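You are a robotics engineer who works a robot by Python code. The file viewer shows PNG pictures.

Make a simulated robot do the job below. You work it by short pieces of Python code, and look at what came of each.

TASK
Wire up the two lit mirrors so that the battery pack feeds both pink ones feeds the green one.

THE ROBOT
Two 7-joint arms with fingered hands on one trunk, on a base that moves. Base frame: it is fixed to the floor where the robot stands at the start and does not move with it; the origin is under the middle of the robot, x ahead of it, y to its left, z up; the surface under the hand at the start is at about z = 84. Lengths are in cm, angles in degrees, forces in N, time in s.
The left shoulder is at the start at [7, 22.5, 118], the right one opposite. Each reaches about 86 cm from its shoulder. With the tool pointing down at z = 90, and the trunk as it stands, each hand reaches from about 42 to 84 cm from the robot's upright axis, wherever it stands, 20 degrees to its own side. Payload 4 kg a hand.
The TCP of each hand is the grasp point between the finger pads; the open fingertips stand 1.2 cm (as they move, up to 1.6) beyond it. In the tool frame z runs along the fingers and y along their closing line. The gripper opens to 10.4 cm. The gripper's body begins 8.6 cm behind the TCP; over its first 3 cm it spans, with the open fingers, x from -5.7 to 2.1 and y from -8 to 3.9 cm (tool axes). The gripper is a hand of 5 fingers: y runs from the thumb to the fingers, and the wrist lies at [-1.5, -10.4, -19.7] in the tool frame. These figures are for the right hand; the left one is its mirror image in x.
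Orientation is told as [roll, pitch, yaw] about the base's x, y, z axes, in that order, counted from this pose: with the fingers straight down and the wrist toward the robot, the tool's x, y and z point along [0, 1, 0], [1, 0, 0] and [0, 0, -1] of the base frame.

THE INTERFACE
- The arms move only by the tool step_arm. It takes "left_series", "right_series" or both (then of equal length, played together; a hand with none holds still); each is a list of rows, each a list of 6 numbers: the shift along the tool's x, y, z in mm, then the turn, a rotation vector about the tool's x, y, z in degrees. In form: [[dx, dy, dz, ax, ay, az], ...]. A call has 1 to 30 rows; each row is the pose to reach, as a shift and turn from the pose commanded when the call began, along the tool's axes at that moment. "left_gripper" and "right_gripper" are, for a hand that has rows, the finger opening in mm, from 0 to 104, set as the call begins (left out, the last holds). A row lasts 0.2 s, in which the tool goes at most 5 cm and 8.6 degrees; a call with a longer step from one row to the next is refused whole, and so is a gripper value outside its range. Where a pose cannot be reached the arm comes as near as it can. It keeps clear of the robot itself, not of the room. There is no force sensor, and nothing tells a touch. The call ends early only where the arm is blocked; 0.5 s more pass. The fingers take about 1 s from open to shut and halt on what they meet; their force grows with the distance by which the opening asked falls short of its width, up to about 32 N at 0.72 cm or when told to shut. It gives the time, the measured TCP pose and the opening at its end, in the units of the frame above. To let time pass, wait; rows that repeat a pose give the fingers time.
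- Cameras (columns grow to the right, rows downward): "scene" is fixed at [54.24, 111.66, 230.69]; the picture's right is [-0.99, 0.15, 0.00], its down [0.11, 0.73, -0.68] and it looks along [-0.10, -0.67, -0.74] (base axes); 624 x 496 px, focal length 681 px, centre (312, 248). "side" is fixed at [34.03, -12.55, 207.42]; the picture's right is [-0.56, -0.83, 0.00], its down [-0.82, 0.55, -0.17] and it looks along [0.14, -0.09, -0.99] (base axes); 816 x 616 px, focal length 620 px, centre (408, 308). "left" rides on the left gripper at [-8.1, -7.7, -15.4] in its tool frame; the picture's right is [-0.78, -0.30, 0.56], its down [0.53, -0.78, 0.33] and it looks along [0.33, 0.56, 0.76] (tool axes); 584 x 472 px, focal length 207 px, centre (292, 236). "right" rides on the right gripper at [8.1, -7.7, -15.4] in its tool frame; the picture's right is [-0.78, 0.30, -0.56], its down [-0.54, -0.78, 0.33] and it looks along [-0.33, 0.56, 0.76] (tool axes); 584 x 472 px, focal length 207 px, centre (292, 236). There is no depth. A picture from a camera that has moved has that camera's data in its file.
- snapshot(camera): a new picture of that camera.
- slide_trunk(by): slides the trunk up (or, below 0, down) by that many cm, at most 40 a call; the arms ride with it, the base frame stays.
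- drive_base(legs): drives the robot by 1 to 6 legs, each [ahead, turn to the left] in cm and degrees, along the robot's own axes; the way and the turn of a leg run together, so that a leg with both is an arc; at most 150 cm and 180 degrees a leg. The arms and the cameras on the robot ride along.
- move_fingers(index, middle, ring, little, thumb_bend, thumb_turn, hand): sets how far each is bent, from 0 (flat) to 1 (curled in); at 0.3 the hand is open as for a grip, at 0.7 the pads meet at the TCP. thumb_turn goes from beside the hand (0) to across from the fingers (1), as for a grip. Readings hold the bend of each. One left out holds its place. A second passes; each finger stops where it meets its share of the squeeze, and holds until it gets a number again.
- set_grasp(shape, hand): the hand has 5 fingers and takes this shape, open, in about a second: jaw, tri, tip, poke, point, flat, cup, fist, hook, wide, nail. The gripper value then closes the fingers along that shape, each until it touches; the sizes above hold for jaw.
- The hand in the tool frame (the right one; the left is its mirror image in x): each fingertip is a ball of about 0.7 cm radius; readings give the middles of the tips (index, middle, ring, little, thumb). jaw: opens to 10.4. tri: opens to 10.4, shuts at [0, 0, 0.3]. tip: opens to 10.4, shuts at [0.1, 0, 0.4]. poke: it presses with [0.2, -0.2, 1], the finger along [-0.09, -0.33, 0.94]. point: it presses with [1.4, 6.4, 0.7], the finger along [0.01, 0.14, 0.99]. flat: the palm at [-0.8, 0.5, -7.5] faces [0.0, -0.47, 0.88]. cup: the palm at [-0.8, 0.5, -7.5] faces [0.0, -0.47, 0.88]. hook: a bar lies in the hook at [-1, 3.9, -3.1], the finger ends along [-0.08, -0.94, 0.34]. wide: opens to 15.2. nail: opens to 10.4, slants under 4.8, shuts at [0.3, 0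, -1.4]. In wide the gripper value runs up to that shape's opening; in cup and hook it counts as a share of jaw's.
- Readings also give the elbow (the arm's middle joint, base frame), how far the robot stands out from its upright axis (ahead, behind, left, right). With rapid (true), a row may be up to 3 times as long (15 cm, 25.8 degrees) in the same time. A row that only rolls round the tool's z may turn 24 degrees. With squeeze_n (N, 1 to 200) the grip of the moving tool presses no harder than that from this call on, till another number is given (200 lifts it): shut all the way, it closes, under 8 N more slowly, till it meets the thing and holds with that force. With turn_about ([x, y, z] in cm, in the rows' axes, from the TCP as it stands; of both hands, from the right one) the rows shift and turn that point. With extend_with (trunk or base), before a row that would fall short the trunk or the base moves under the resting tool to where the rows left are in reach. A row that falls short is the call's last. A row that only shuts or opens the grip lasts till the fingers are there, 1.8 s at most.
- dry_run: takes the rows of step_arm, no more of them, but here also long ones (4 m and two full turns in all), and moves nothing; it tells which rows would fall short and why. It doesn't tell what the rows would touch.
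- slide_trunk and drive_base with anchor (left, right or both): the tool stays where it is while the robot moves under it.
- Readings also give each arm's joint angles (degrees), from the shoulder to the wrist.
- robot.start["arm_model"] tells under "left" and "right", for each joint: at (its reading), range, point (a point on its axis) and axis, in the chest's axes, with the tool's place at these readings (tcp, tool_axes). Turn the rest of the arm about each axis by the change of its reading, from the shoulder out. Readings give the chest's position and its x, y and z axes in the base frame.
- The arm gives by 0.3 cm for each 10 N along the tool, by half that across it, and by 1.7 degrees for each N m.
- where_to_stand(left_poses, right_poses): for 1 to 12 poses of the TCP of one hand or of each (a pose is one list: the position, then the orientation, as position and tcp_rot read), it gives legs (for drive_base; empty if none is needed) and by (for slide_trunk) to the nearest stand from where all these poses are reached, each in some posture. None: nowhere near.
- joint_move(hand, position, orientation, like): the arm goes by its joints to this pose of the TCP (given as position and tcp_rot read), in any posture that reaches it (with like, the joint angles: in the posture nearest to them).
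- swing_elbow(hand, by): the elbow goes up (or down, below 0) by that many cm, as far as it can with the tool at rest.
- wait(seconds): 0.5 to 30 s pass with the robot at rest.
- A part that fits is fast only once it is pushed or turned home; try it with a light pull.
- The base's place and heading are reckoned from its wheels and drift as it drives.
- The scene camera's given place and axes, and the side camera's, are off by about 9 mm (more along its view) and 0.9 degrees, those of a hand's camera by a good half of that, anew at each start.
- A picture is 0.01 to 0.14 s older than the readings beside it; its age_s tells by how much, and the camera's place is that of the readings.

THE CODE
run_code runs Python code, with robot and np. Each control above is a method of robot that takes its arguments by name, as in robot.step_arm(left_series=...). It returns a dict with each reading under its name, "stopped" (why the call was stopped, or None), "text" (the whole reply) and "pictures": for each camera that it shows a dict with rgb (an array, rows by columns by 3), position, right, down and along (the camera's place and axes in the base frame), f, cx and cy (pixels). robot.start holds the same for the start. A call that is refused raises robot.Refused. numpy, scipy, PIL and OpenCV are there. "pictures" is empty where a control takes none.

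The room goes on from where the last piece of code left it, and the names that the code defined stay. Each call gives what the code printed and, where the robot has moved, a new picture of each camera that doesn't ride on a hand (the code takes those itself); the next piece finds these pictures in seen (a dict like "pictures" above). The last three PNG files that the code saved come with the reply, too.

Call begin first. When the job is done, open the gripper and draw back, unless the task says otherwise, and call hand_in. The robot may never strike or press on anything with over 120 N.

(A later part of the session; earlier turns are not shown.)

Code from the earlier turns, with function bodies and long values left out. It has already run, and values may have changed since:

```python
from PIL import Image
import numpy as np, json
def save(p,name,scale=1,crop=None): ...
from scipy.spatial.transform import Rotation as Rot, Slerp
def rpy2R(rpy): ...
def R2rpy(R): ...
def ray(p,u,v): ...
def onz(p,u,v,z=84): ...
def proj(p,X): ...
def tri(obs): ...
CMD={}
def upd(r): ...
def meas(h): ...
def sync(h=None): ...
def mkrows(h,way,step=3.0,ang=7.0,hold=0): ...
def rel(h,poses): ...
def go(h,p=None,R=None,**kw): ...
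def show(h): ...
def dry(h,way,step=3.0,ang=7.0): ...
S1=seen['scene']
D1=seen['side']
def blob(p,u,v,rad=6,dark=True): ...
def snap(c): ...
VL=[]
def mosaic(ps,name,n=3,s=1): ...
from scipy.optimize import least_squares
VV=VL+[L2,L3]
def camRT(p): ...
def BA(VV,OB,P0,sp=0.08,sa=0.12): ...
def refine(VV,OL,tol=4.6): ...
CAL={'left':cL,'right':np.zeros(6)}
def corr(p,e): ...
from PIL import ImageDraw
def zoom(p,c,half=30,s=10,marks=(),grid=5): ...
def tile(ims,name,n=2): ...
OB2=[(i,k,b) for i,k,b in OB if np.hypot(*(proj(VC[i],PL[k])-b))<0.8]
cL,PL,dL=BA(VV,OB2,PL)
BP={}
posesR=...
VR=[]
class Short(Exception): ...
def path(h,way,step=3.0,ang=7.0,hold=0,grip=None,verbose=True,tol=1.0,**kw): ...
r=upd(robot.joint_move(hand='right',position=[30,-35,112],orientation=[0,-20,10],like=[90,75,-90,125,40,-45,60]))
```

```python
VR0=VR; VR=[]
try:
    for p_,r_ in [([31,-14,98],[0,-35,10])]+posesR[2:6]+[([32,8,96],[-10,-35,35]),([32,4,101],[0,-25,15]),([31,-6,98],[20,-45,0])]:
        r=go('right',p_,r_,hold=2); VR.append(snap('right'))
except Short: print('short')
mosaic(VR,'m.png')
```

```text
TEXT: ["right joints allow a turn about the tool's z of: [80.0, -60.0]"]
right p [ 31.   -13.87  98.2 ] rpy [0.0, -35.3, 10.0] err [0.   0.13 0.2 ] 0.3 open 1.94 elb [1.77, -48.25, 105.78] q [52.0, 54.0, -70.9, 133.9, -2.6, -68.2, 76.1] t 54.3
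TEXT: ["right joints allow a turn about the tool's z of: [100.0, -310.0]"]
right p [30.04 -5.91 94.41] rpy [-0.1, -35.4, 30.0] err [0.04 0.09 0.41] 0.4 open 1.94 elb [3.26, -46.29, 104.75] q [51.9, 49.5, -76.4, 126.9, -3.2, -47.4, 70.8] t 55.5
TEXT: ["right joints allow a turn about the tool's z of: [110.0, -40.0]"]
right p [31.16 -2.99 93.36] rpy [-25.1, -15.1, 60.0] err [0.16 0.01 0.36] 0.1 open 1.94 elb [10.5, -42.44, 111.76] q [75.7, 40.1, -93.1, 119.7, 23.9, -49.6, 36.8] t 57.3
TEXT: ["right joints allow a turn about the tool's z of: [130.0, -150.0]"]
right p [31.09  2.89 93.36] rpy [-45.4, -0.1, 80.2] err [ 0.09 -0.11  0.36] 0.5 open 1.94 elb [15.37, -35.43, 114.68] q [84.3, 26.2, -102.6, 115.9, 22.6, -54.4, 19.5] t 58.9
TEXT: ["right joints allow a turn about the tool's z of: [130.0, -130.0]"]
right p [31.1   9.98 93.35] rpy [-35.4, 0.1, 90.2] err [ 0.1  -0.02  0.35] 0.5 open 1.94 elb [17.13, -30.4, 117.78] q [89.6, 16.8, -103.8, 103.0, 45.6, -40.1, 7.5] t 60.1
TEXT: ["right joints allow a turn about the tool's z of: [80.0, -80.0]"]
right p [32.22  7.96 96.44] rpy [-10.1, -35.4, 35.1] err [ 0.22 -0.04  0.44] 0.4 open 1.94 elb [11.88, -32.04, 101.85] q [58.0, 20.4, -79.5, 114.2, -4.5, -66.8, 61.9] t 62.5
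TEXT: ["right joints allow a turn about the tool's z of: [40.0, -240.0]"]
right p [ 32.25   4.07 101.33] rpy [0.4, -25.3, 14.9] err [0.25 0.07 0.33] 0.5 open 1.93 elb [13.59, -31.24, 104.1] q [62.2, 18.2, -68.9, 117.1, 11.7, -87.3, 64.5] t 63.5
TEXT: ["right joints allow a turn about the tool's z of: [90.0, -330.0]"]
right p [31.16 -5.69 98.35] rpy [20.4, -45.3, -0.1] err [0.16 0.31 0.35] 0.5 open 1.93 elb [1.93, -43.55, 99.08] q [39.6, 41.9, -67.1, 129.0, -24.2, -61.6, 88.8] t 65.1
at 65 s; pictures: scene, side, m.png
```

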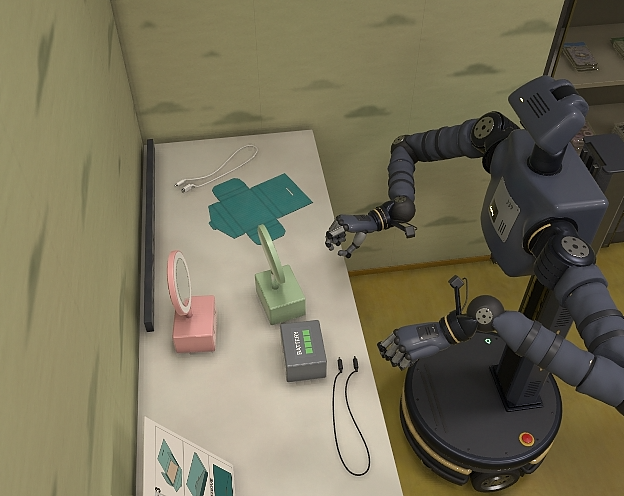

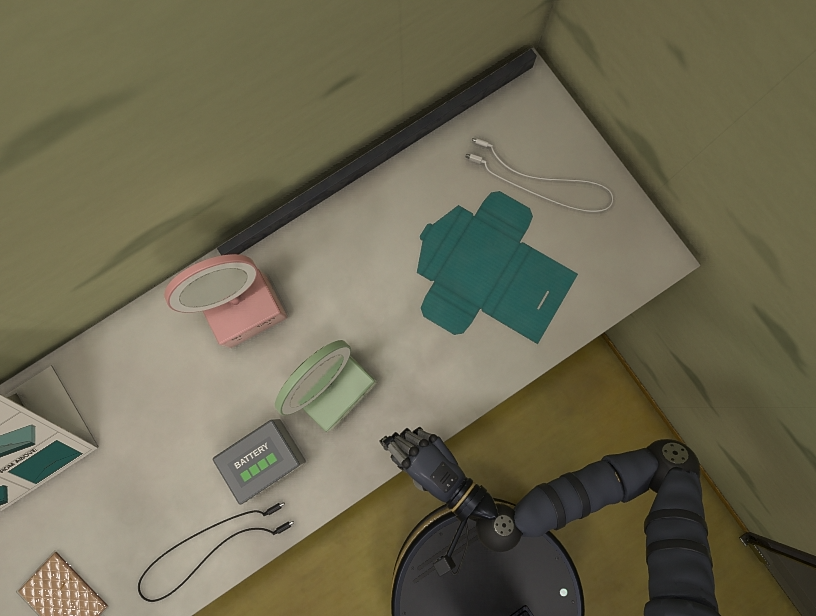

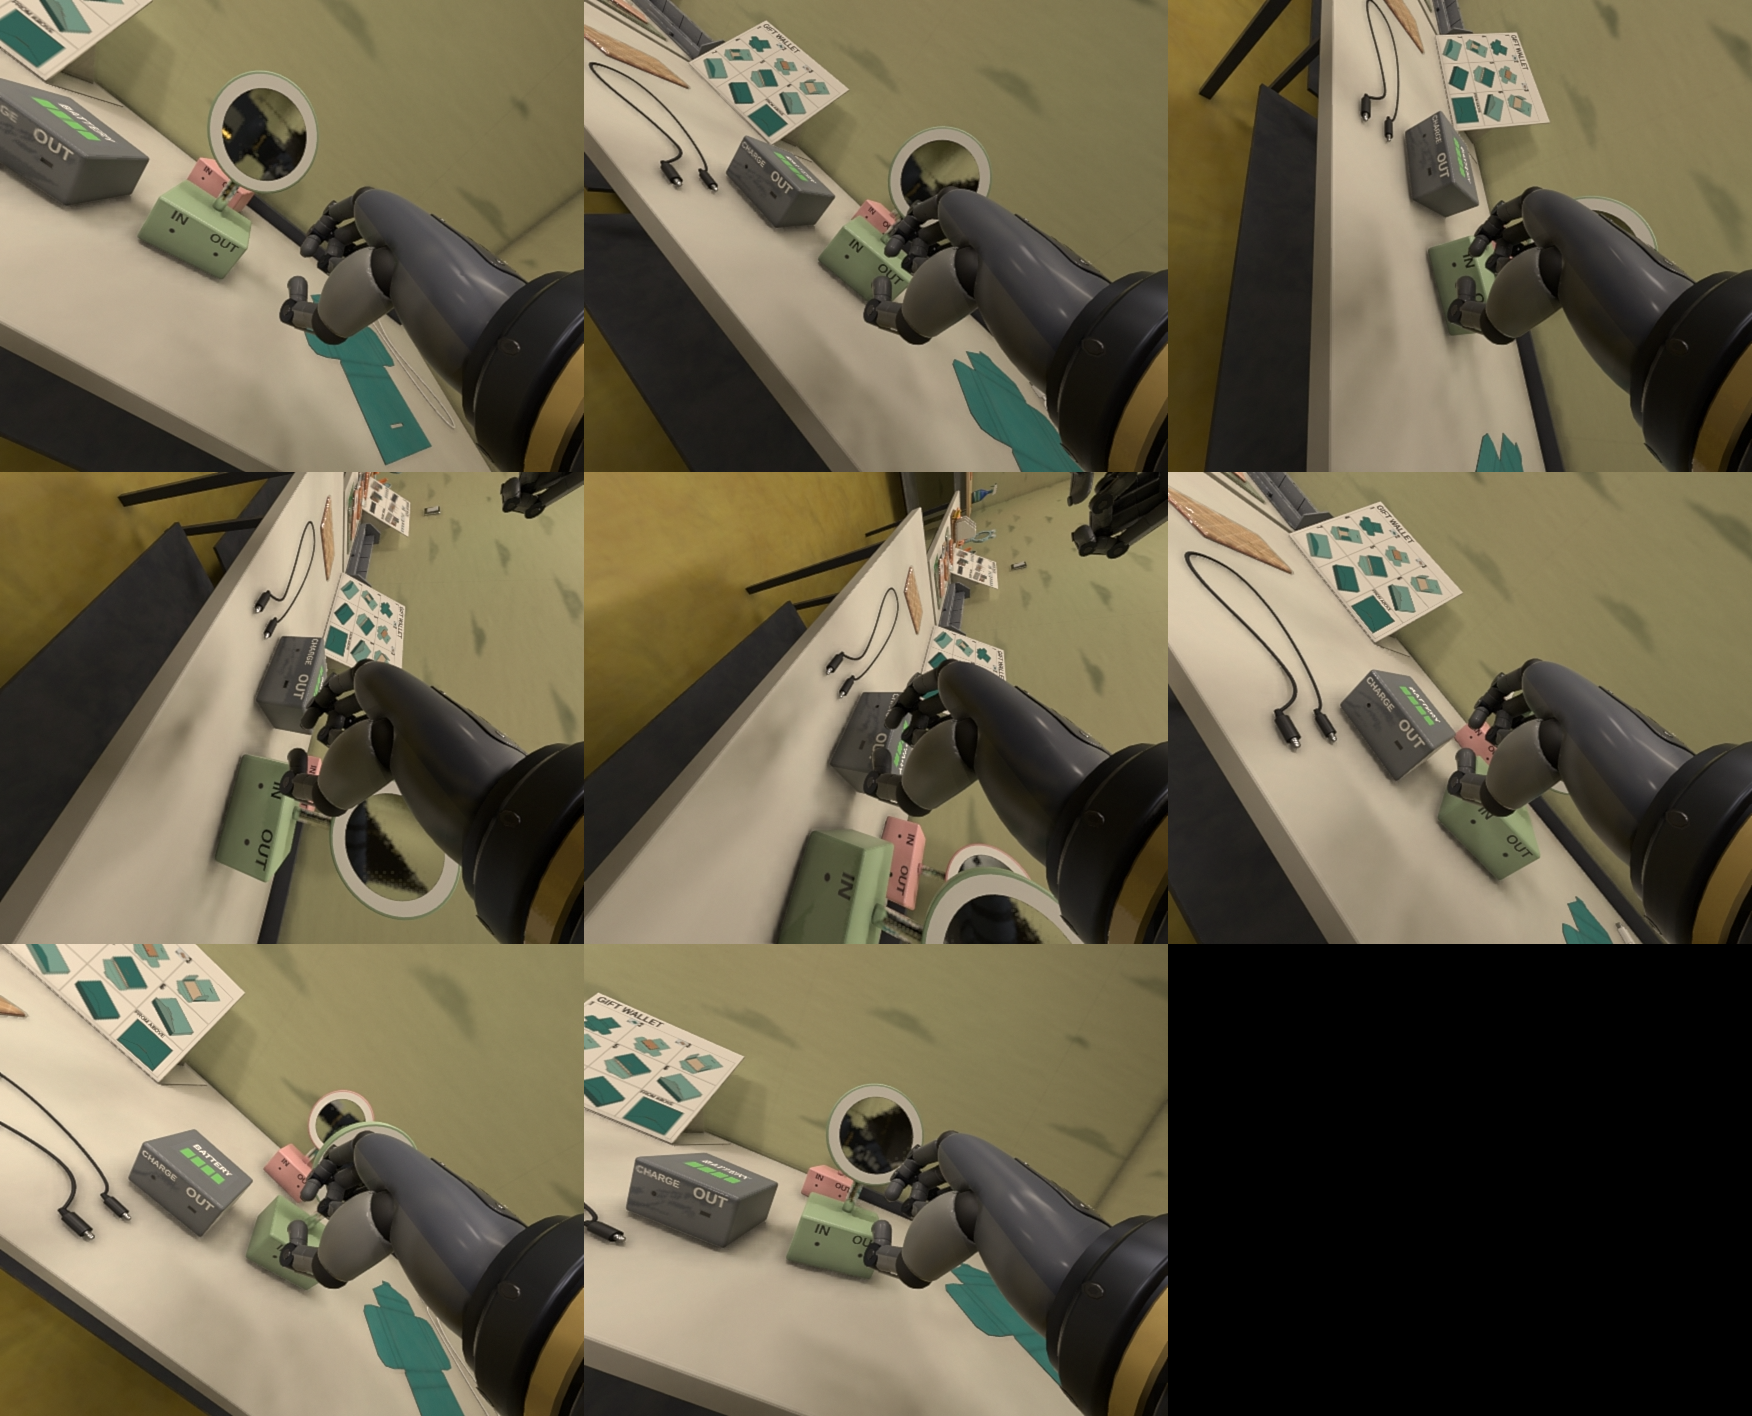

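```python
ORr=[dict(gIN=(172,230),gOUT=(216,254),bOUT=(46,162),pIN=(203,178)),dict(gIN=(263,256),bOUT=(191,194),bCH=(162,166),pIN=(283,215)),dict(gIN=(284,264),bOUT=(261,169),bCH=(259,133)),
dict(gIN=(261,314),gOUT=(246,370),bOUT=(282,209)),dict(gIN=(243,405),bOUT=(278,260),pIN=(316,360),pOUT=(307,401)),dict(gIN=(305,349),gOUT=(338,383),bOUT=(230,271),bCH=(203,229),pIN=(303,265)),
dict(bOUT=(191,265),bCH=(154,233),pIN=(280,224)),dict(gIN=(233,299),bOUT=(120,270),bCH=(70,250),pIN=(232,244),pOUT=(253,253)),
dict(gIN=(129,234),gOUT=(187,256),pIN=(160,165)),dict(gIN=(233,242),gOUT=(266,267),bOUT=(160,183)),dict(gIN=(269,253),gOUT=(268,286),bOUT=(267,163)),dict(gIN=(228,244),gOUT=(252,280),bOUT=(170,150)),dict(gIN=(236,246),gOUT=(258,283),bOUT=(185,158)),dict(gIN=(150,235),gOUT=(185,266),bOUT=(60,165))]
VVR=VR+[VR0[i] for i in (0,1,3,5,6,7)]
OBR=refine(VVR,ORr,tol=2.2)
def BA2(VV,OB,P0,sp=0.06,sa=0.08):
    keys=list(P0); n=len(VV); RT=[camRT(p) for p in VV]; side=[0 if p.get('cam','left')=='left' else 1 for p in VV]
    def unpack(x): return x[:12].reshape(2,6),x[12:12+3*len(keys)].reshape(-1,3),x[12+3*len(keys):].reshape(-1,6)
    I=np.array([o[0] for o in OB]);K=np.array([keys.index(o[1]) for o in OB]);Bb=np.array([o[2] for o in OB])
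    Rc=np.array([r[0] for r in RT]);tc=np.array([r[1] for r in RT])
    def f(x):
        c,P,d=unpack(x); e=c[side]+d
        R2=Rc@Rot.from_rotvec(e[:,3:],degrees=True).as_matrix(); t2=tc+np.einsum('nij,nj->ni',Rc,e[:,:3])
        X=np.einsum('nji,nj->ni',R2[I],P[K]-t2[I])
        return np.r_[((np.array([292,236])+207.3*X[:,:2]/X[:,2:]-Bb)/0.2).ravel(),(c/0.4).ravel(),(d/([sp]*3+[sa]*3)).ravel()]
    x0=np.r_[np.zeros(12),np.array([P0[k] for k in keys]).ravel(),np.zeros(6*n)]
    s=least_squares(f,x0,loss='soft_l1'); c,P,d=unpack(s.x)
    sd=np.sqrt(np.diag(np.linalg.inv(s.jac.T@s.jac)))
    e=np.linalg.norm(s.fun[:2*len(OB)].reshape(-1,2),axis=1)*0.2
    print('cam',c,'sd',sd[:12]); print('med px',np.median(e),'max',np.sort(e)[-5:],'pose dev',d.std(0))
    for j,k in enumerate(keys): print(k,P[j],sd[12+3*j:15+3*j])
    return c,dict(zip(keys,P)),d,e
VA=VV+VVR; OA=OB2+[(i+len(VV),k,b) for i,k,b in OBR]
c,PP,dA,e=BA2(VA,OA,PL)
OA=[o for o,x in zip(OA,e) if x<0.5]
c,PP,dA,e=BA2(VA,OA,PL)
CAL['left'],CAL['right']=c
# fingertip check
def tipsw(p):
    pos,R=p['meas']; return pos+np.array(p['tips'])@R.T
ims=[]
for p in (VL[0],VR[0]):
    q=corr(p,CAL[p['cam']]); T=tipsw(p); m=proj(q,T[[0,4]]); ims.append(zoom(q,m.mean(0),45,8,marks=list(m)))
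tile(ims,'a.png')
```

```text
bad 2 bCH [255.78 135.41] (259, 133)
bad 3 bOUT [285.49 211.43] (282, 209)
bad 4 bOUT [278.82 255.49] (278, 260)
bad 4 pIN [315.26 363.71] (316, 360)
bad 5 bCH [200.32 232.77] (203, 229)
bad 7 pIN [231.93 241.  ] (232, 244)
bad 7 pOUT [255.3  251.56] (253, 253)
bad 10 gOUT [257.27 288.68] (268, 286)
bad 11 bOUT [170.34 152.57] (170, 150)
bad 13 gIN [147.21 234.77] (150, 235)
cam [[ 0.27 -0.3   0.26 -0.23 -0.24  0.03]
 [-0.33  0.57  0.44  0.56  0.03 -0.25]] sd [0.07 0.07 0.09 0.11 0.09 0.1  0.08 0.07 0.09 0.1  0.12 0.09]
med px 0.0670970181357727 max [0.17 0.17 0.2  0.21 0.21] pose dev [0.04 0.04 0.05 0.03 0.04 0.02]
gIN [39.97 -0.66 88.13] [0.08 0.04 0.07]
gOUT [41.34 -6.92 88.14] [0.09 0.04 0.07]
pIN [63.6   7.3  88.13] [0.14 0.06 0.09]
pOUT [62.93  0.93 88.17] [0.16 0.07 0.1 ]
bCH [37.11 19.24 88.09] [0.08 0.04 0.08]
bOUT [37.03 12.82 88.13] [0.08 0.04 0.08]
cam [[ 0.27 -0.3   0.26 -0.23 -0.24  0.03]
 [-0.33  0.57  0.44  0.56  0.03 -0.25]] sd [0.07 0.07 0.09 0.11 0.09 0.1  0.08 0.07 0.09 0.1  0.12 0.09]
med px 0.0670970181357727 max [0.17 0.17 0.2  0.21 0.21] pose dev [0.04 0.04 0.05 0.03 0.04 0.02]
gIN [39.97 -0.66 88.13] [0.08 0.04 0.07]
gOUT [41.34 -6.92 88.14] [0.09 0.04 0.07]
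pIN [63.6   7.3  88.13] [0.14 0.06 0.09]
pOUT [62.93  0.93 88.17] [0.16 0.07 0.1 ]
bCH [37.11 19.24 88.09] [0.08 0.04 0.08]
bOUT [37.03 12.82 88.13] [0.08 0.04 0.08]
at 65 s; pictures: a.png
```

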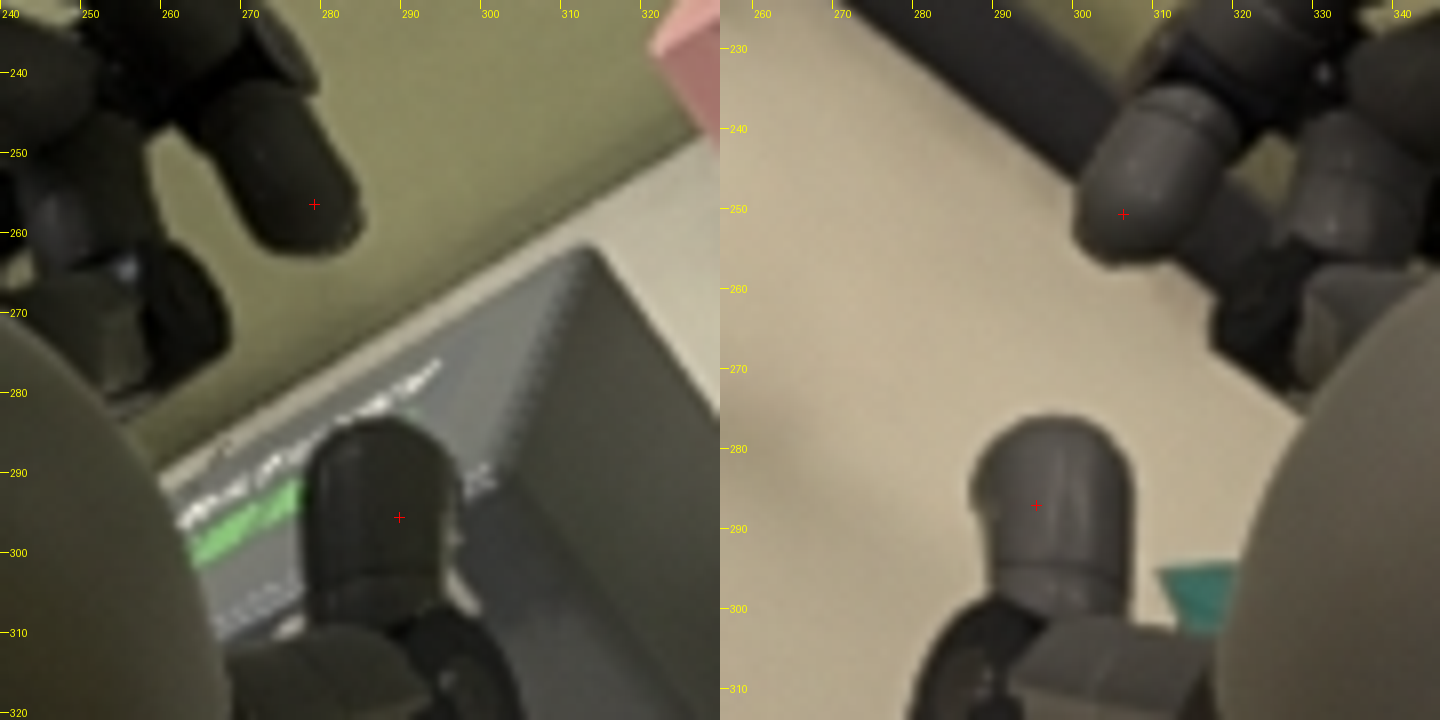

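```python
VC=[corr(p,CAL[p.get('cam','left')]+d) for p,d in zip(VA,dA)]
nL=len(VV)
gC,e=tri([(VC[0],330,144),(VC[8],379,152),(VC[4],168,166),(VC[nL],263,131),(VC[nL+7],290,190)]);print(gC,e)
pC,e=tri([(VC[6],362,104),(VC[5],309,119),(VC[9],392,155),(VC[10],345,85),(S1,179,283)]);print(pC,e)
def devframe(a,b):
    t=(a-b); t[2]=0; t/=np.linalg.norm(t); n=np.array([t[1],-t[0],0]); return (a+b)/2,np.array([n,t,[0,0,1]]).T
DEV={'g':devframe(PP['gIN'],PP['gOUT']),'p':devframe(PP['pIN'],PP['pOUT']),'b':devframe(PP['bCH'],PP['bOUT'])}
for k,(o,Rd) in DEV.items(): print(k,o,np.degrees(np.arctan2(Rd[1,0],Rd[0,0])))
print(DEV['g'][1].T@(gC-DEV['g'][0]),DEV['p'][1].T@(pC-DEV['p'][0]))
DIM={'g':(9,6,-4,3.3),'p':(9,6,-4,3.3),'b':(9,6,-4,3.3)}
def boxlines(k):
    o,Rd=DEV[k]; D,W,z0,z1=DIM[k]; Ls=[]
    for z in (z0,z1): Ls.append(np.array([[0,-W,z],[0,W,z],[D,W,z],[D,-W,z],[0,-W,z]]))
    for x in (0,D):
        for y in (-W,W): Ls.append(np.array([[x,y,z0],[x,y,z1]]))
    if k!='b':
        c=DEV['g'][1].T@(gC-DEV['g'][0]); a=np.linspace(0,2*np.pi,40); Ls.append(c+np.stack([0*a,7.3*np.cos(a),7.3*np.sin(a)],1))
    return [o+l@Rd.T for l in Ls]
def overlay(p,lines,s=2,pts=()):
    im=Image.fromarray(p['rgb']); im=im.resize((im.width*s,im.height*s),Image.LANCZOS); d=ImageDraw.Draw(im)
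    for l in lines:
        if ((l-p['position'])@np.array(p['along'])).min()>1: d.line([tuple(x) for x in proj(p,l)*s],fill=(0,255,255))
    for X in pts:
        x,y=proj(p,X)*s; d.ellipse([x-3,y-3,x+3,y+3],outline=(255,0,0))
    return im
al=boxlines('g')+boxlines('p')+boxlines('b')
overlay(VC[6],al).save('a.png'); overlay(VC[nL+7],al).save('b.png'); overlay(D1,al).crop((300,450,850,1050)).save('c.png')
```

```text
[ 46.81  -2.03 104.96] [array([-5.1,  1.1]), array([-2.5,  1.2]), array([ 0.9, -1.8]), array([1.8, 3.6]), array([1.7, 0.5])]
[ 70.42   3.01 104.91] [array([-0. ,  1.2]), array([ 0.1, -0.3]), array([-1.9,  0.3]), array([0.7, 2. ]), array([-0. , -2.3])]
g [40.66 -3.79 88.14] 12.31076630893327
p [63.27  4.12 88.15] -6.0645839656684695
b [37.07 16.03 88.11] -0.7314280984617915
[ 6.39  0.41 16.82] [ 7.23 -0.35 16.76]
at 65 s; pictures: a.png, b.png, c.png
```

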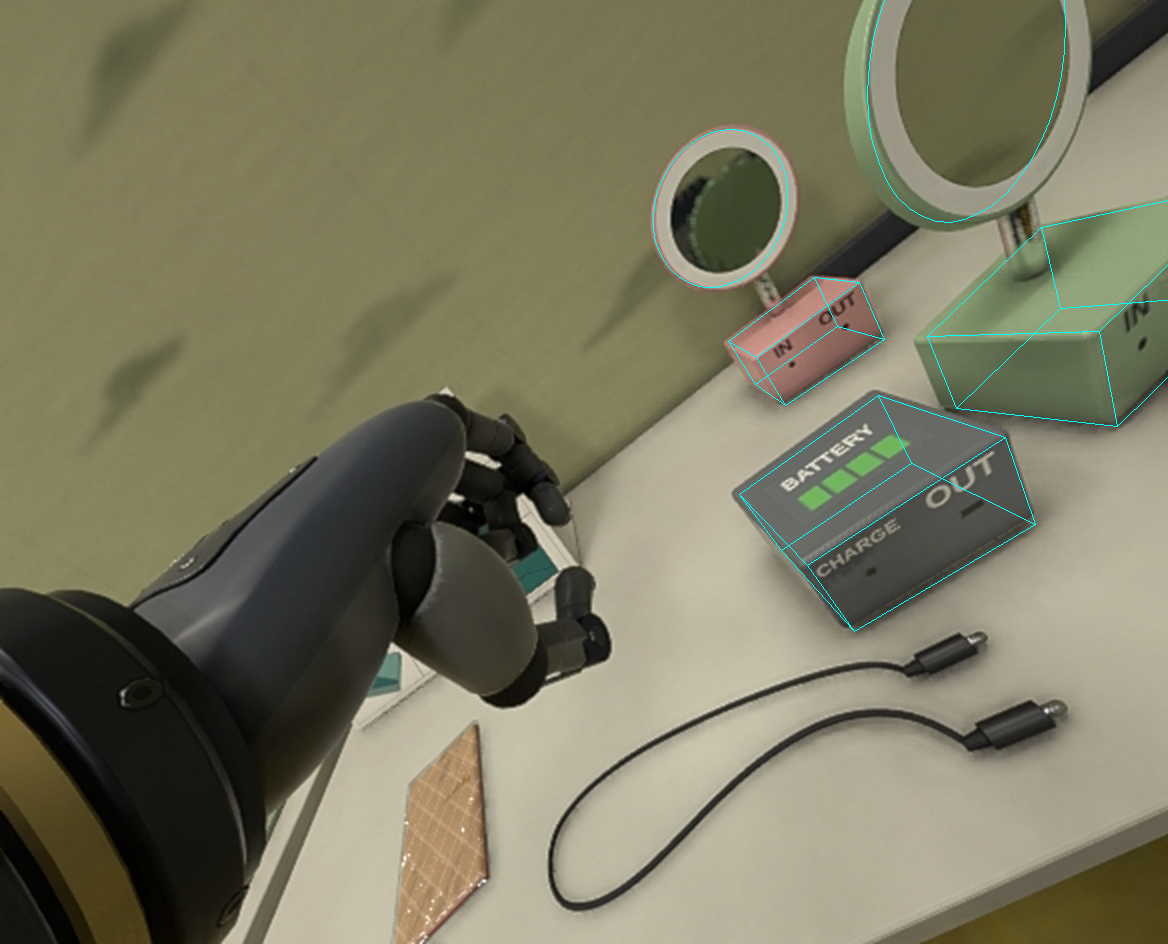

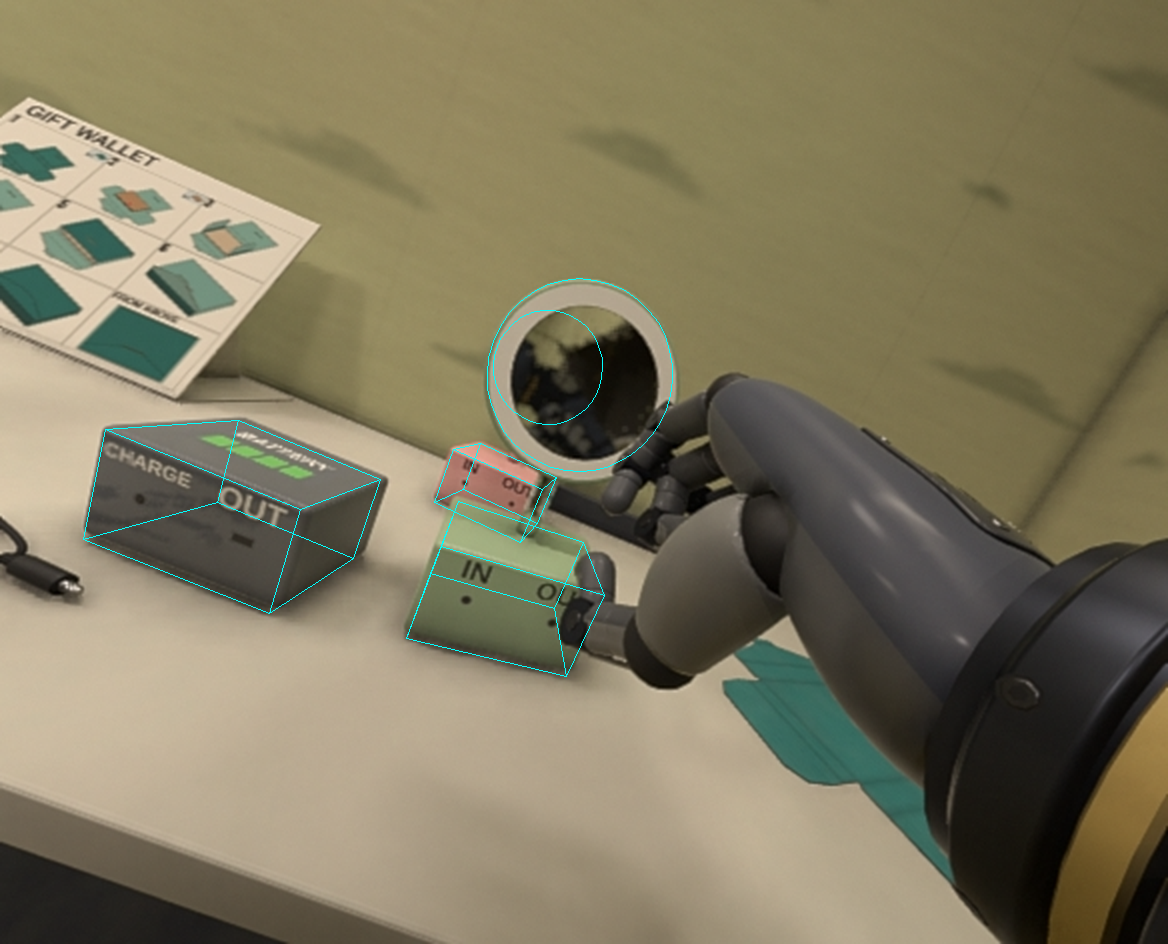

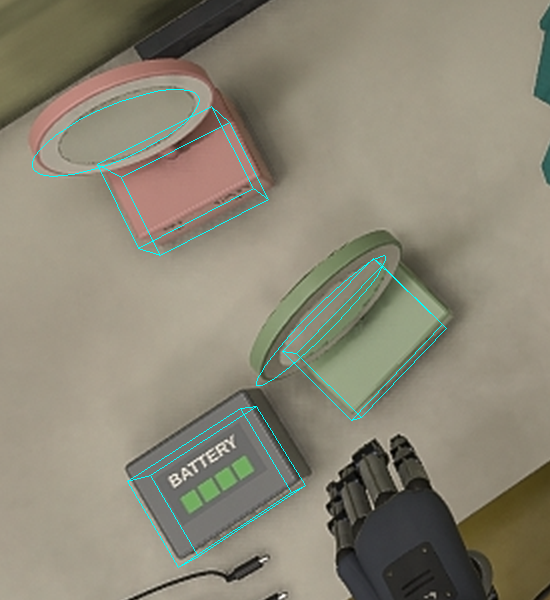

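```python
for k in DIM: DIM[k]=(10,6.1,-4,3.5)
HS=np.array([[8.5,-8.4,-16.3,3.0],[5,-7.5,-15.4,1.5],[-1.5,-10.4,-19.7,5],[-1.5,-7,-15.2,4.2],[-1.5,-4.5,-12,4],[-1.7,-1,-9.5,3.6],[-4,1,-8,2],[0.5,1.2,-8,2],[0.5,3.3,-6,1.2],[0.4,3.6,-3,1],[0.3,1.8,-1.5,.8],[-1,2.5,-4.3,1.2],[-2.7,2.3,-4.8,1.2],[-4.2,2,-5.5,1.2],[-0.9,-0.4,-4.7,.7],[-2.5,-0.8,-5.5,.7],[-3.6,-0.85,-6.1,.7],[0.3,-3.5,-7.5,2],[0.3,-4.2,-3,1],[0.3,-1.8,-1.5,.8]])
HN='cam stalk wrist flange palm1 palm2 palmL palmI i1 i2 itip m r l mt rt lt th1 th2 thtip'.split()
def sdf(X):
    out={}
    for k,(o,Rd) in DEV.items():
        q=(X-o)@Rd; d=np.abs(q-[5,0,-0.25])-[5,6.1,3.75]
        out[k+'box']=np.linalg.norm(np.maximum(d,0),axis=-1)+np.minimum(d.max(-1),0)
        if k!='b':
            w=(q-[7.6,0,16.8])@Rot.from_euler('y',12,degrees=True).as_matrix()
            d=np.stack([np.abs(w[...,0])-1.1,np.hypot(w[...,1],w[...,2])-7.7],-1)
            out[k+'disc']=np.linalg.norm(np.maximum(d,0),axis=-1)+np.minimum(d.max(-1),0)
            out[k+'stem']=np.linalg.norm(q-np.stack([0*q[...,0]+6.5,0*q[...,0],np.clip(q[...,2],3,10)],-1),axis=-1)-0.9
    out['table']=np.where(X[...,0]>23,X[...,2]-84.15,99); out['wall']=83-X[...,0]; out['wall2']=X[...,1]+79
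    return out
def spheres(h,p,R,elb=None):
    S=HS.copy()
    if h=='left': S[:,0]*=-1
    X=p+S[:,:3]@R.T; r=S[:,3]; n=list(HN)
    if elb is not None:
        t=np.linspace(0.2,1,6)[:,None]; X=np.r_[X,X[2]+(np.array(elb)-X[2])*t]; r=np.r_[r,[4.6]*6]; n+=['fore']*6
    return X,r,n
def clear(h,p,R,elb=None,n=4,skip=('itip','thtip')):
    if np.shape(R)==(3,): R=rpy2R(R)
    X,r,nm=spheres(h,np.array(p,float),R,elb); o=[]
    for k,d in sdf(X).items():
        d=d-r; d[[nm.index(s) for s in skip]]=99; j=d.argmin(); o.append((round(float(d[j]),1),k,nm[j]))
    return sorted(o)[:n]
print(BP['B2'])
print(clear('right',[29.2,19.9,84.0],[-25,0,-5]))
print(clear('right',[38.5,-1,87.3],[-25,0,102]))
r=dry('right',[([29,5,100],[-10,-20,0]),([29.2,20,96],[-25,0,-5]),([29.2,19.9,84],[-25,0,-5])])
```

```text
[[29.06 17.84 84.69]
 [29.12 18.46 84.68]
 [29.33 20.96 84.7 ]
 [29.45 21.93 84.67]]
[(1.4, 'table', 'i2'), (3.2, 'bbox', 'i2'), (16.9, 'gbox', 'l'), (21.0, 'gdisc', 'palmL')]
[(0.4, 'gbox', 'r'), (4.7, 'gdisc', 'palmL'), (4.7, 'table', 'i2'), (5.9, 'gstem', 'palmL')]
right hand would fall short: row 11, 12, 13, 14, 15, 16, 17 (row 11: the arm would meet the robot's body; short by 1.7 cm and 3.0 degrees; no clear posture reaches the last pose from here; it does with the tool turned by [30.0, -3.0, 0.0] degrees about the base axes; with extend_with the robot looks for a place from which the rows are in reach)
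right fingertips at the last pose, as now bent (base frame): [[31.1, 20.7, 85.5], [29.0, 21.2, 89.0], [28.6, 20.1, 90.4], [28.5, 19.3, 91.5], [27.6, 21.1, 85.6]]
at 65 s; pictures: scene, side
```

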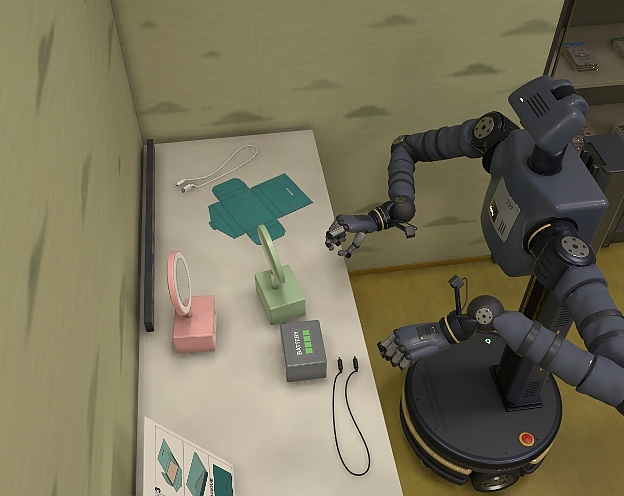

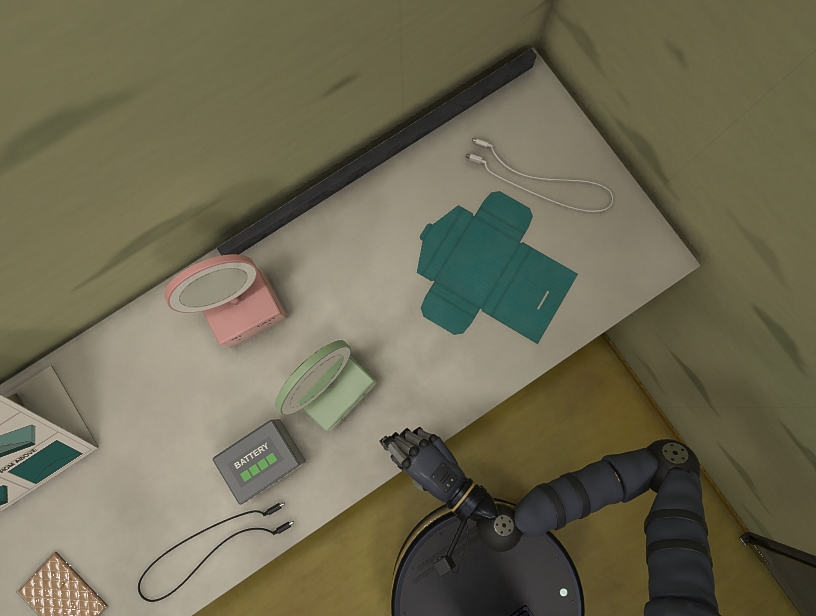

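```python
def path(h,way,step=3.0,ang=7.0,hold=0,grip=None,verbose=True,tol=1.0,**kw):
    way=[(p,rpy2R(R) if R is not None and np.shape(R)==(3,) else R) for p,R in way]
    rows=mkrows(h,way,step,ang,hold)
    while rows:
        ch,rows=rows[:30],rows[30:]
        a={h+'_series':rel(h,ch)}
        if grip is not None: a[h+'_gripper']=grip; grip=None
        r=upd(robot.step_arm(**a,**kw))
        CMD[h]=ch[-1]
        p,R=meas(h)
        bad=np.linalg.norm(p-CMD[h][0])>tol or np.degrees(Rot.from_matrix(CMD[h][1].T@R).magnitude())>4*tol
        extra=[l for l in r['text'].split('\n') if not l.startswith(('clock','left_','right_','trunk t','robot x','stands','chest')) and 'allow a turn' not in l]
        if extra: print('TEXT:',extra)
        if r.get('stopped') or bad:
            show(h); sync(h); raise Short(h)
    if verbose: show(h)
    return r
def csnap(c):
    p=snap(c); return corr(p,CAL[c]) if c in CAL else p
go('right',[28,-6,100],[0,-25,0])
r=upd(robot.drive_base(legs=[[0,32]])); sync(); show('left'); show('right'); print(r['robot x, y, heading'])
r=dry('right',[([29.2,20,96],[-25,0,-5]),([29.2,19.9,84],[-25,0,-5])])
```

```text
right p [ 28.14  -5.93 100.27] rpy [0.0, -25.4, 0.1] err [0.14 0.07 0.27] 0.4 open 1.93 elb [10.19, -36.13, 101.18] q [53.9, 27.0, -65.2, 131.9, 3.3, -103.6, 68.7] t 66.5
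left p [  0.29  54.28 108.06] rpy [-0.1, -20.1, 31.1] err [0. 0. 0.] 0.0 open 2.08 elb [-44.83, 51.02, 117.98] q [100.9, 94.5, -89.4, 135.8, 56.1, -57.6, 51.6] t 68.7
right p [ 24.03  20.91 100.42] rpy [-0.1, -25.5, 31.2] err [0. 0. 0.] 0.0 open 1.93 elb [24.08, -14.22, 101.0] q [54.0, 26.9, -65.2, 131.9, 3.3, -103.7, 68.7] t 68.7
[-22.13, 0.05, 31.1]
every row is in reach
right fingertips at the last pose, as now bent (base frame): [[30.9, 20.6, 85.1], [28.8, 21.1, 88.6], [28.5, 20.0, 90.0], [28.3, 19.2, 91.1], [27.4, 20.9, 85.2]]
at 69 s; pictures: scene, side
```

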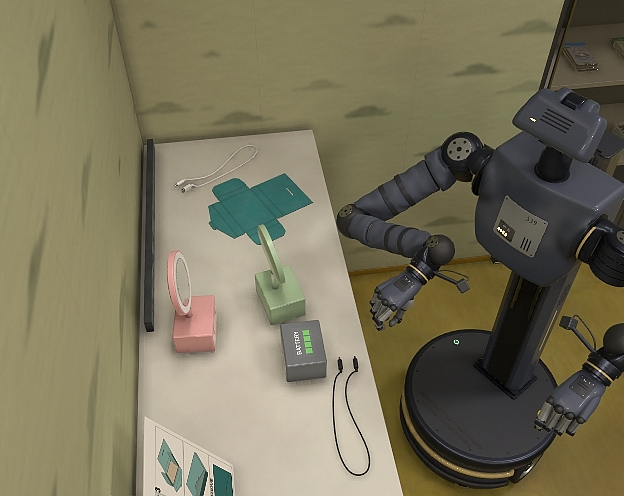

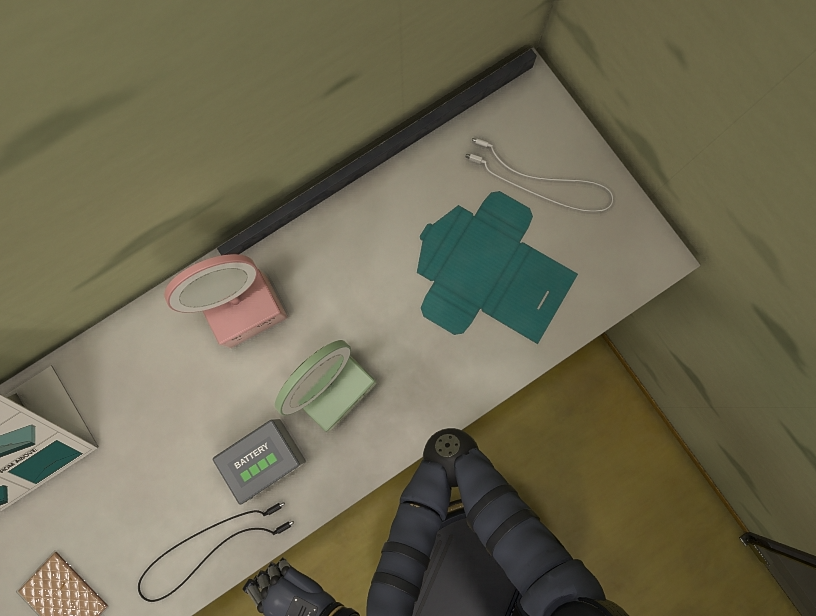

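```python
go('right',[29.2,20,91],[-28,0,-5])
def grip(h,g,n=1,**kw):
    r=upd(robot.step_arm(**{h+'_series':[[0]*6]*n,h+'_gripper':g},**kw)); t=r[h+'_fingertips']; print(g,'open',r[h+'_opening'],'idx',t[0],'th',t[4],'mid',t[1],r[h+'_bend']); return r
ims=[]
for sh in ('tip','nail'):
    upd(robot.set_grasp(shape=sh,hand='right'))
    for g in (0,12,22):
        grip('right',g); p=csnap('right'); ims.append(zoom(p,(310,275),60,4))
tile(ims,'a.png',3)
def plugl(P): return [np.array(P)]
overlay(p,[BP['B1'],BP['B2']]+boxlines('b'),pts=[PP['bOUT'],PP['bCH'],PP['gIN']]).save('b.png')
```

```text
right p [29.15 19.89 90.93] rpy [-28.0, 0.3, -5.2] err [-0.05 -0.11 -0.07] 0.4 open 1.93 elb [25.28, -1.38, 114.39] q [83.4, 8.3, -97.8, 80.6, 55.8, -115.2, 95.6] t 70.8
0 open 0.0 idx [0.17, 0.25, 0.39] th [-0.1, -0.72, 0.3] mid [-0.91, -0.41, -4.94] [0.7, 0.94, 0.96, 0.97, 0.7, 1.0]
12 open 1.11 idx [0.19, 1.25, 0.46] th [-0.01, -1.33, 0.33] mid [-0.94, -0.31, -4.73] [0.65, 0.93, 0.95, 0.96, 0.65, 1.0]
22 open 2.09 idx [0.07, 1.72, 0.38] th [0.06, -1.84, 0.24] mid [-0.94, -0.31, -4.73] [0.61, 0.93, 0.95, 0.96, 0.62, 1.0]
0 open 0.0 idx [0.42, 0.37, -1.35] th [0.2, -0.67, -1.52] mid [-0.81, -0.38, -4.83] [0.76, 0.93, 0.95, 0.96, 0.5, 1.0]
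12 open 1.11 idx [0.33, 1.28, -1.35] th [0.31, -1.32, -1.5] mid [-0.89, -0.32, -4.71] [0.73, 0.93, 0.95, 0.96, 0.5, 1.0]
22 open 2.14 idx [0.22, 1.87, -1.35] th [0.31, -1.93, -1.35] mid [-0.89, -0.32, -4.71] [0.72, 0.93, 0.95, 0.96, 0.5, 1.0]
at 85 s; pictures: scene, side, a.png, b.png
```

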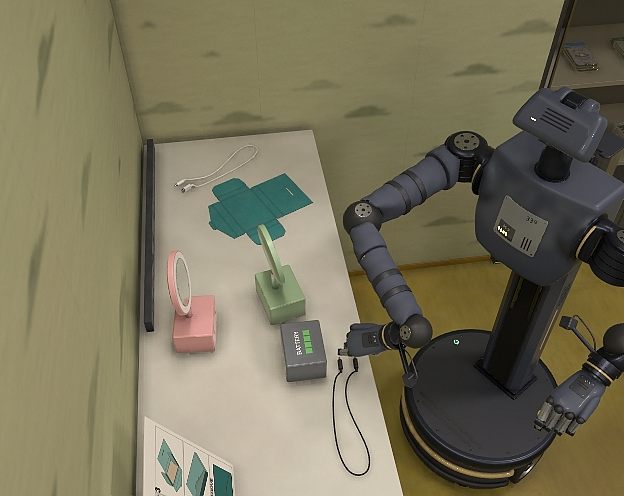

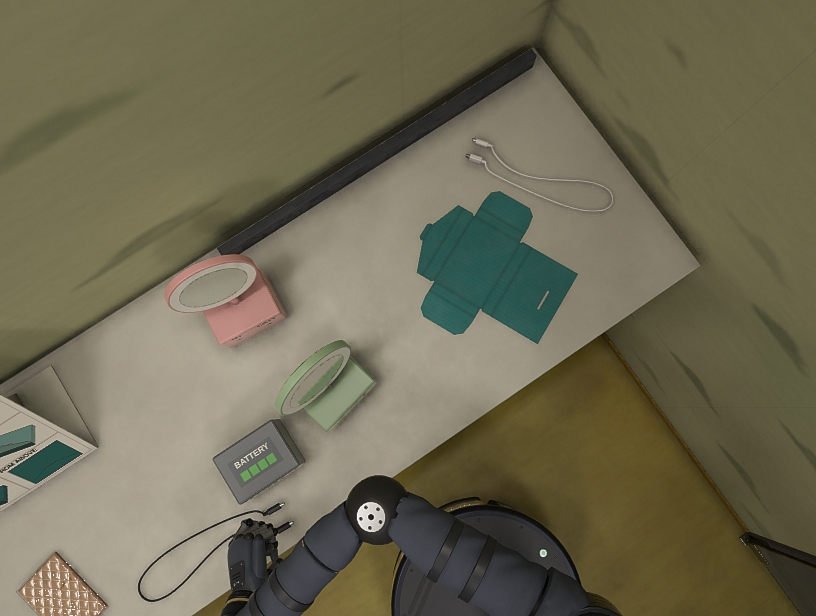

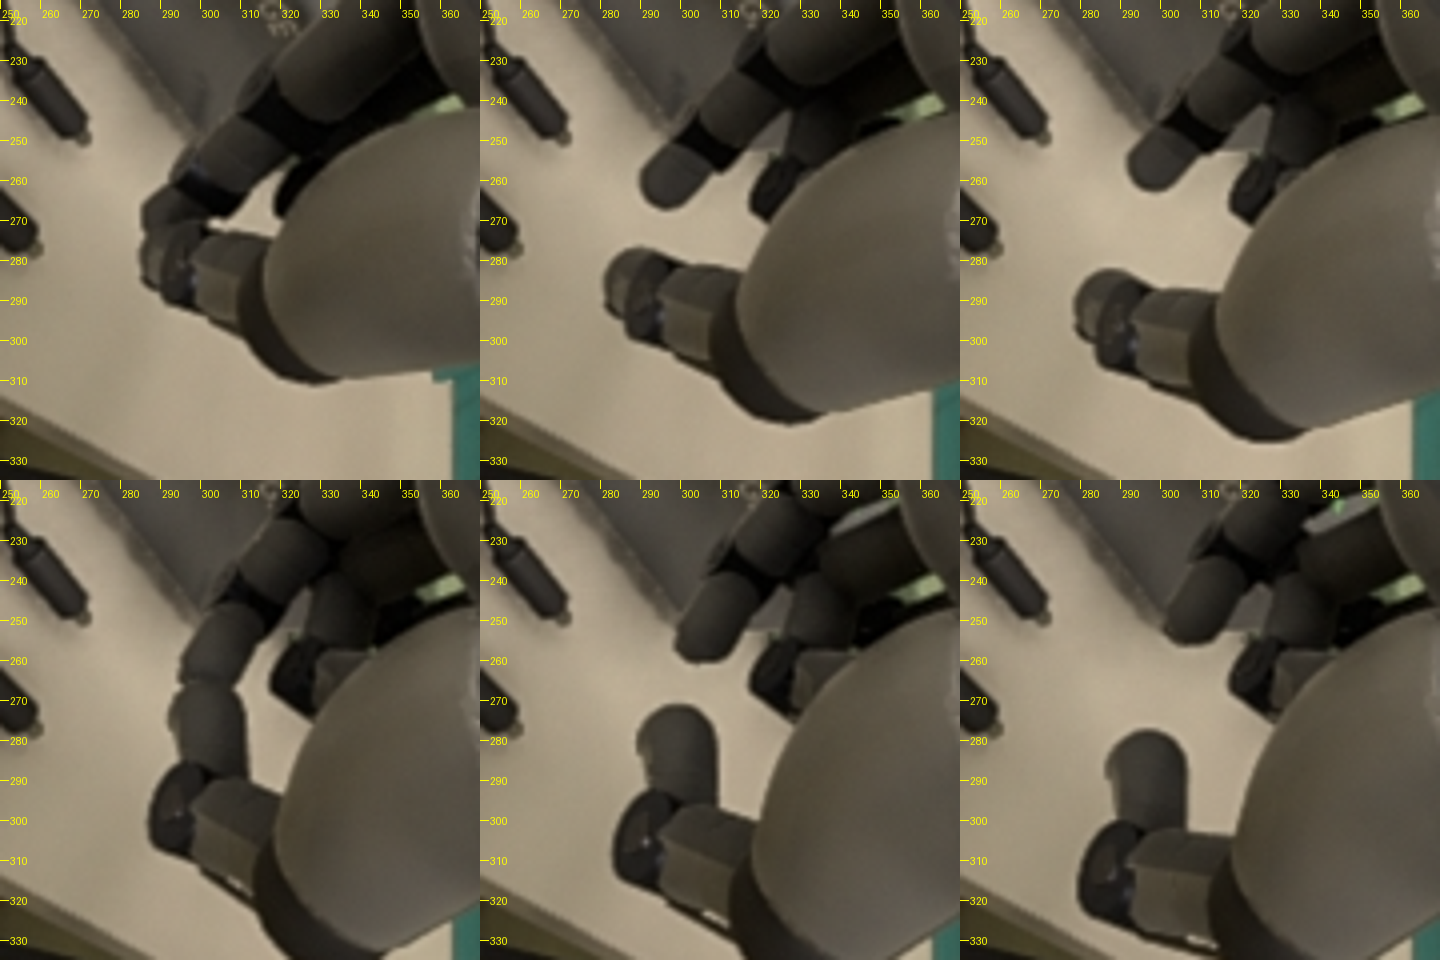

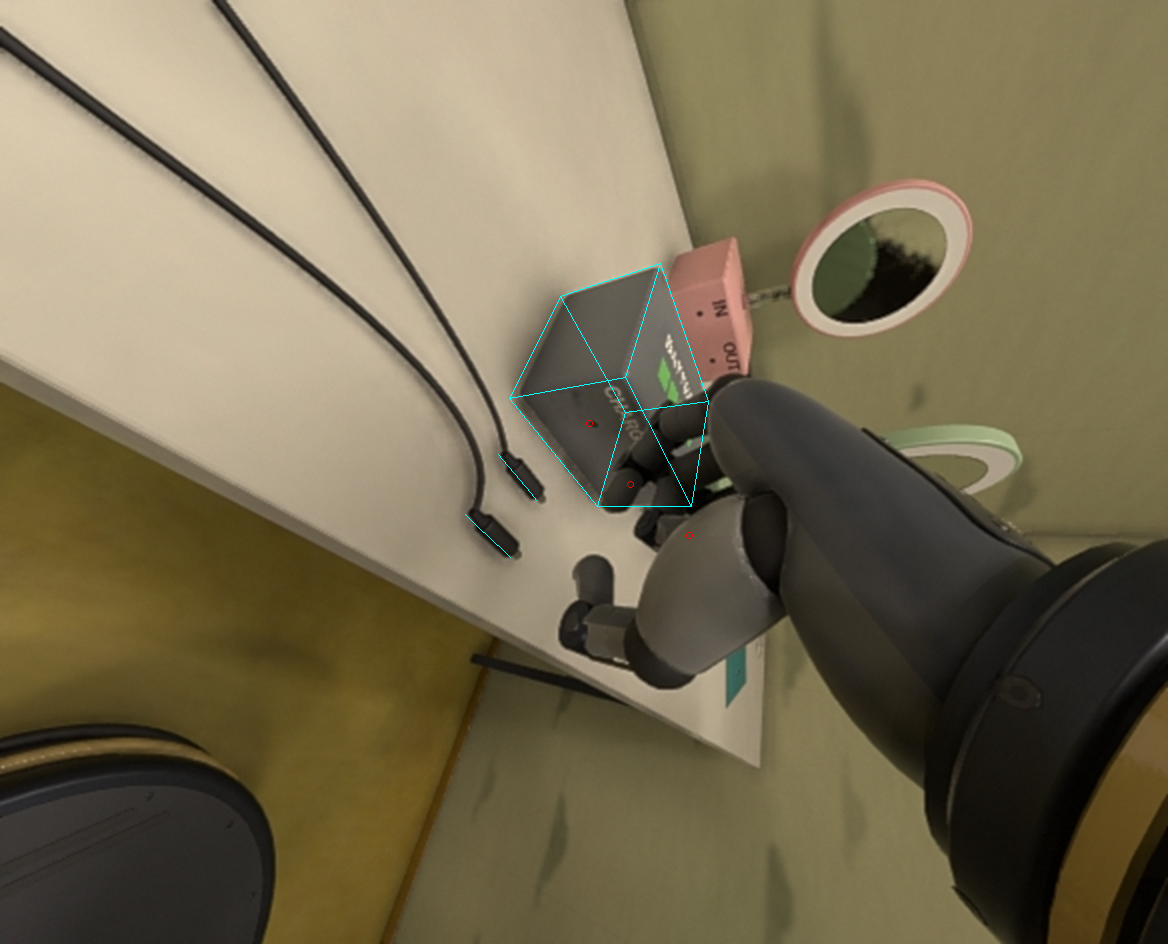

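```python
upd(robot.set_grasp(shape='tip',hand='right')); grip('right',24)
pa=csnap('right')
go('right',[29.2,20.5,87.5],[-28,0,-5],hold=2); pb=csnap('right')
def plugmodel(front,d,kind='barrel'):
    d=np.array(d,float); d/=np.linalg.norm(d); s=np.cross([0,0,1],d); s/=np.linalg.norm(s); u=np.cross(d,s)
    a=np.linspace(0,2*np.pi,25)[:,None]; c=np.cos(a)*s+np.sin(a)*u
    return [front+0.575*c,front-2.5*d+0.575*c,front+0.625*d+0.275*c,front-3.5*d+0.25*c,np.array([front+0.9*d,front-3.5*d])]
def zo(p,lines,c,half=35,s=10,pts=()):
    return zoom(p,proj(p,c),half,s,marks=[proj(p,l) for l in lines]+[proj(p,X) for X in pts])
tile([zo(p,[],BP['B2'][1:3].mean(0)) for p in (pa,pb)],'a.png')
```

```text
24 open 2.16 idx [-0.01, 1.74, 0.33] th [-0.06, -1.9, 0.33] mid [-0.89, -0.32, -4.71] [0.61, 0.93, 0.95, 0.96, 0.62, 1.0]
right p [29.12 20.41 87.41] rpy [-27.9, 0.2, -5.1] err [-0.08 -0.09 -0.09] 0.2 open 2.31 elb [24.46, -0.15, 114.96] q [84.4, 5.6, -106.0, 77.1, 59.9, -108.0, 98.9] t 88.6
at 89 s; pictures: scene, side, a.png
```

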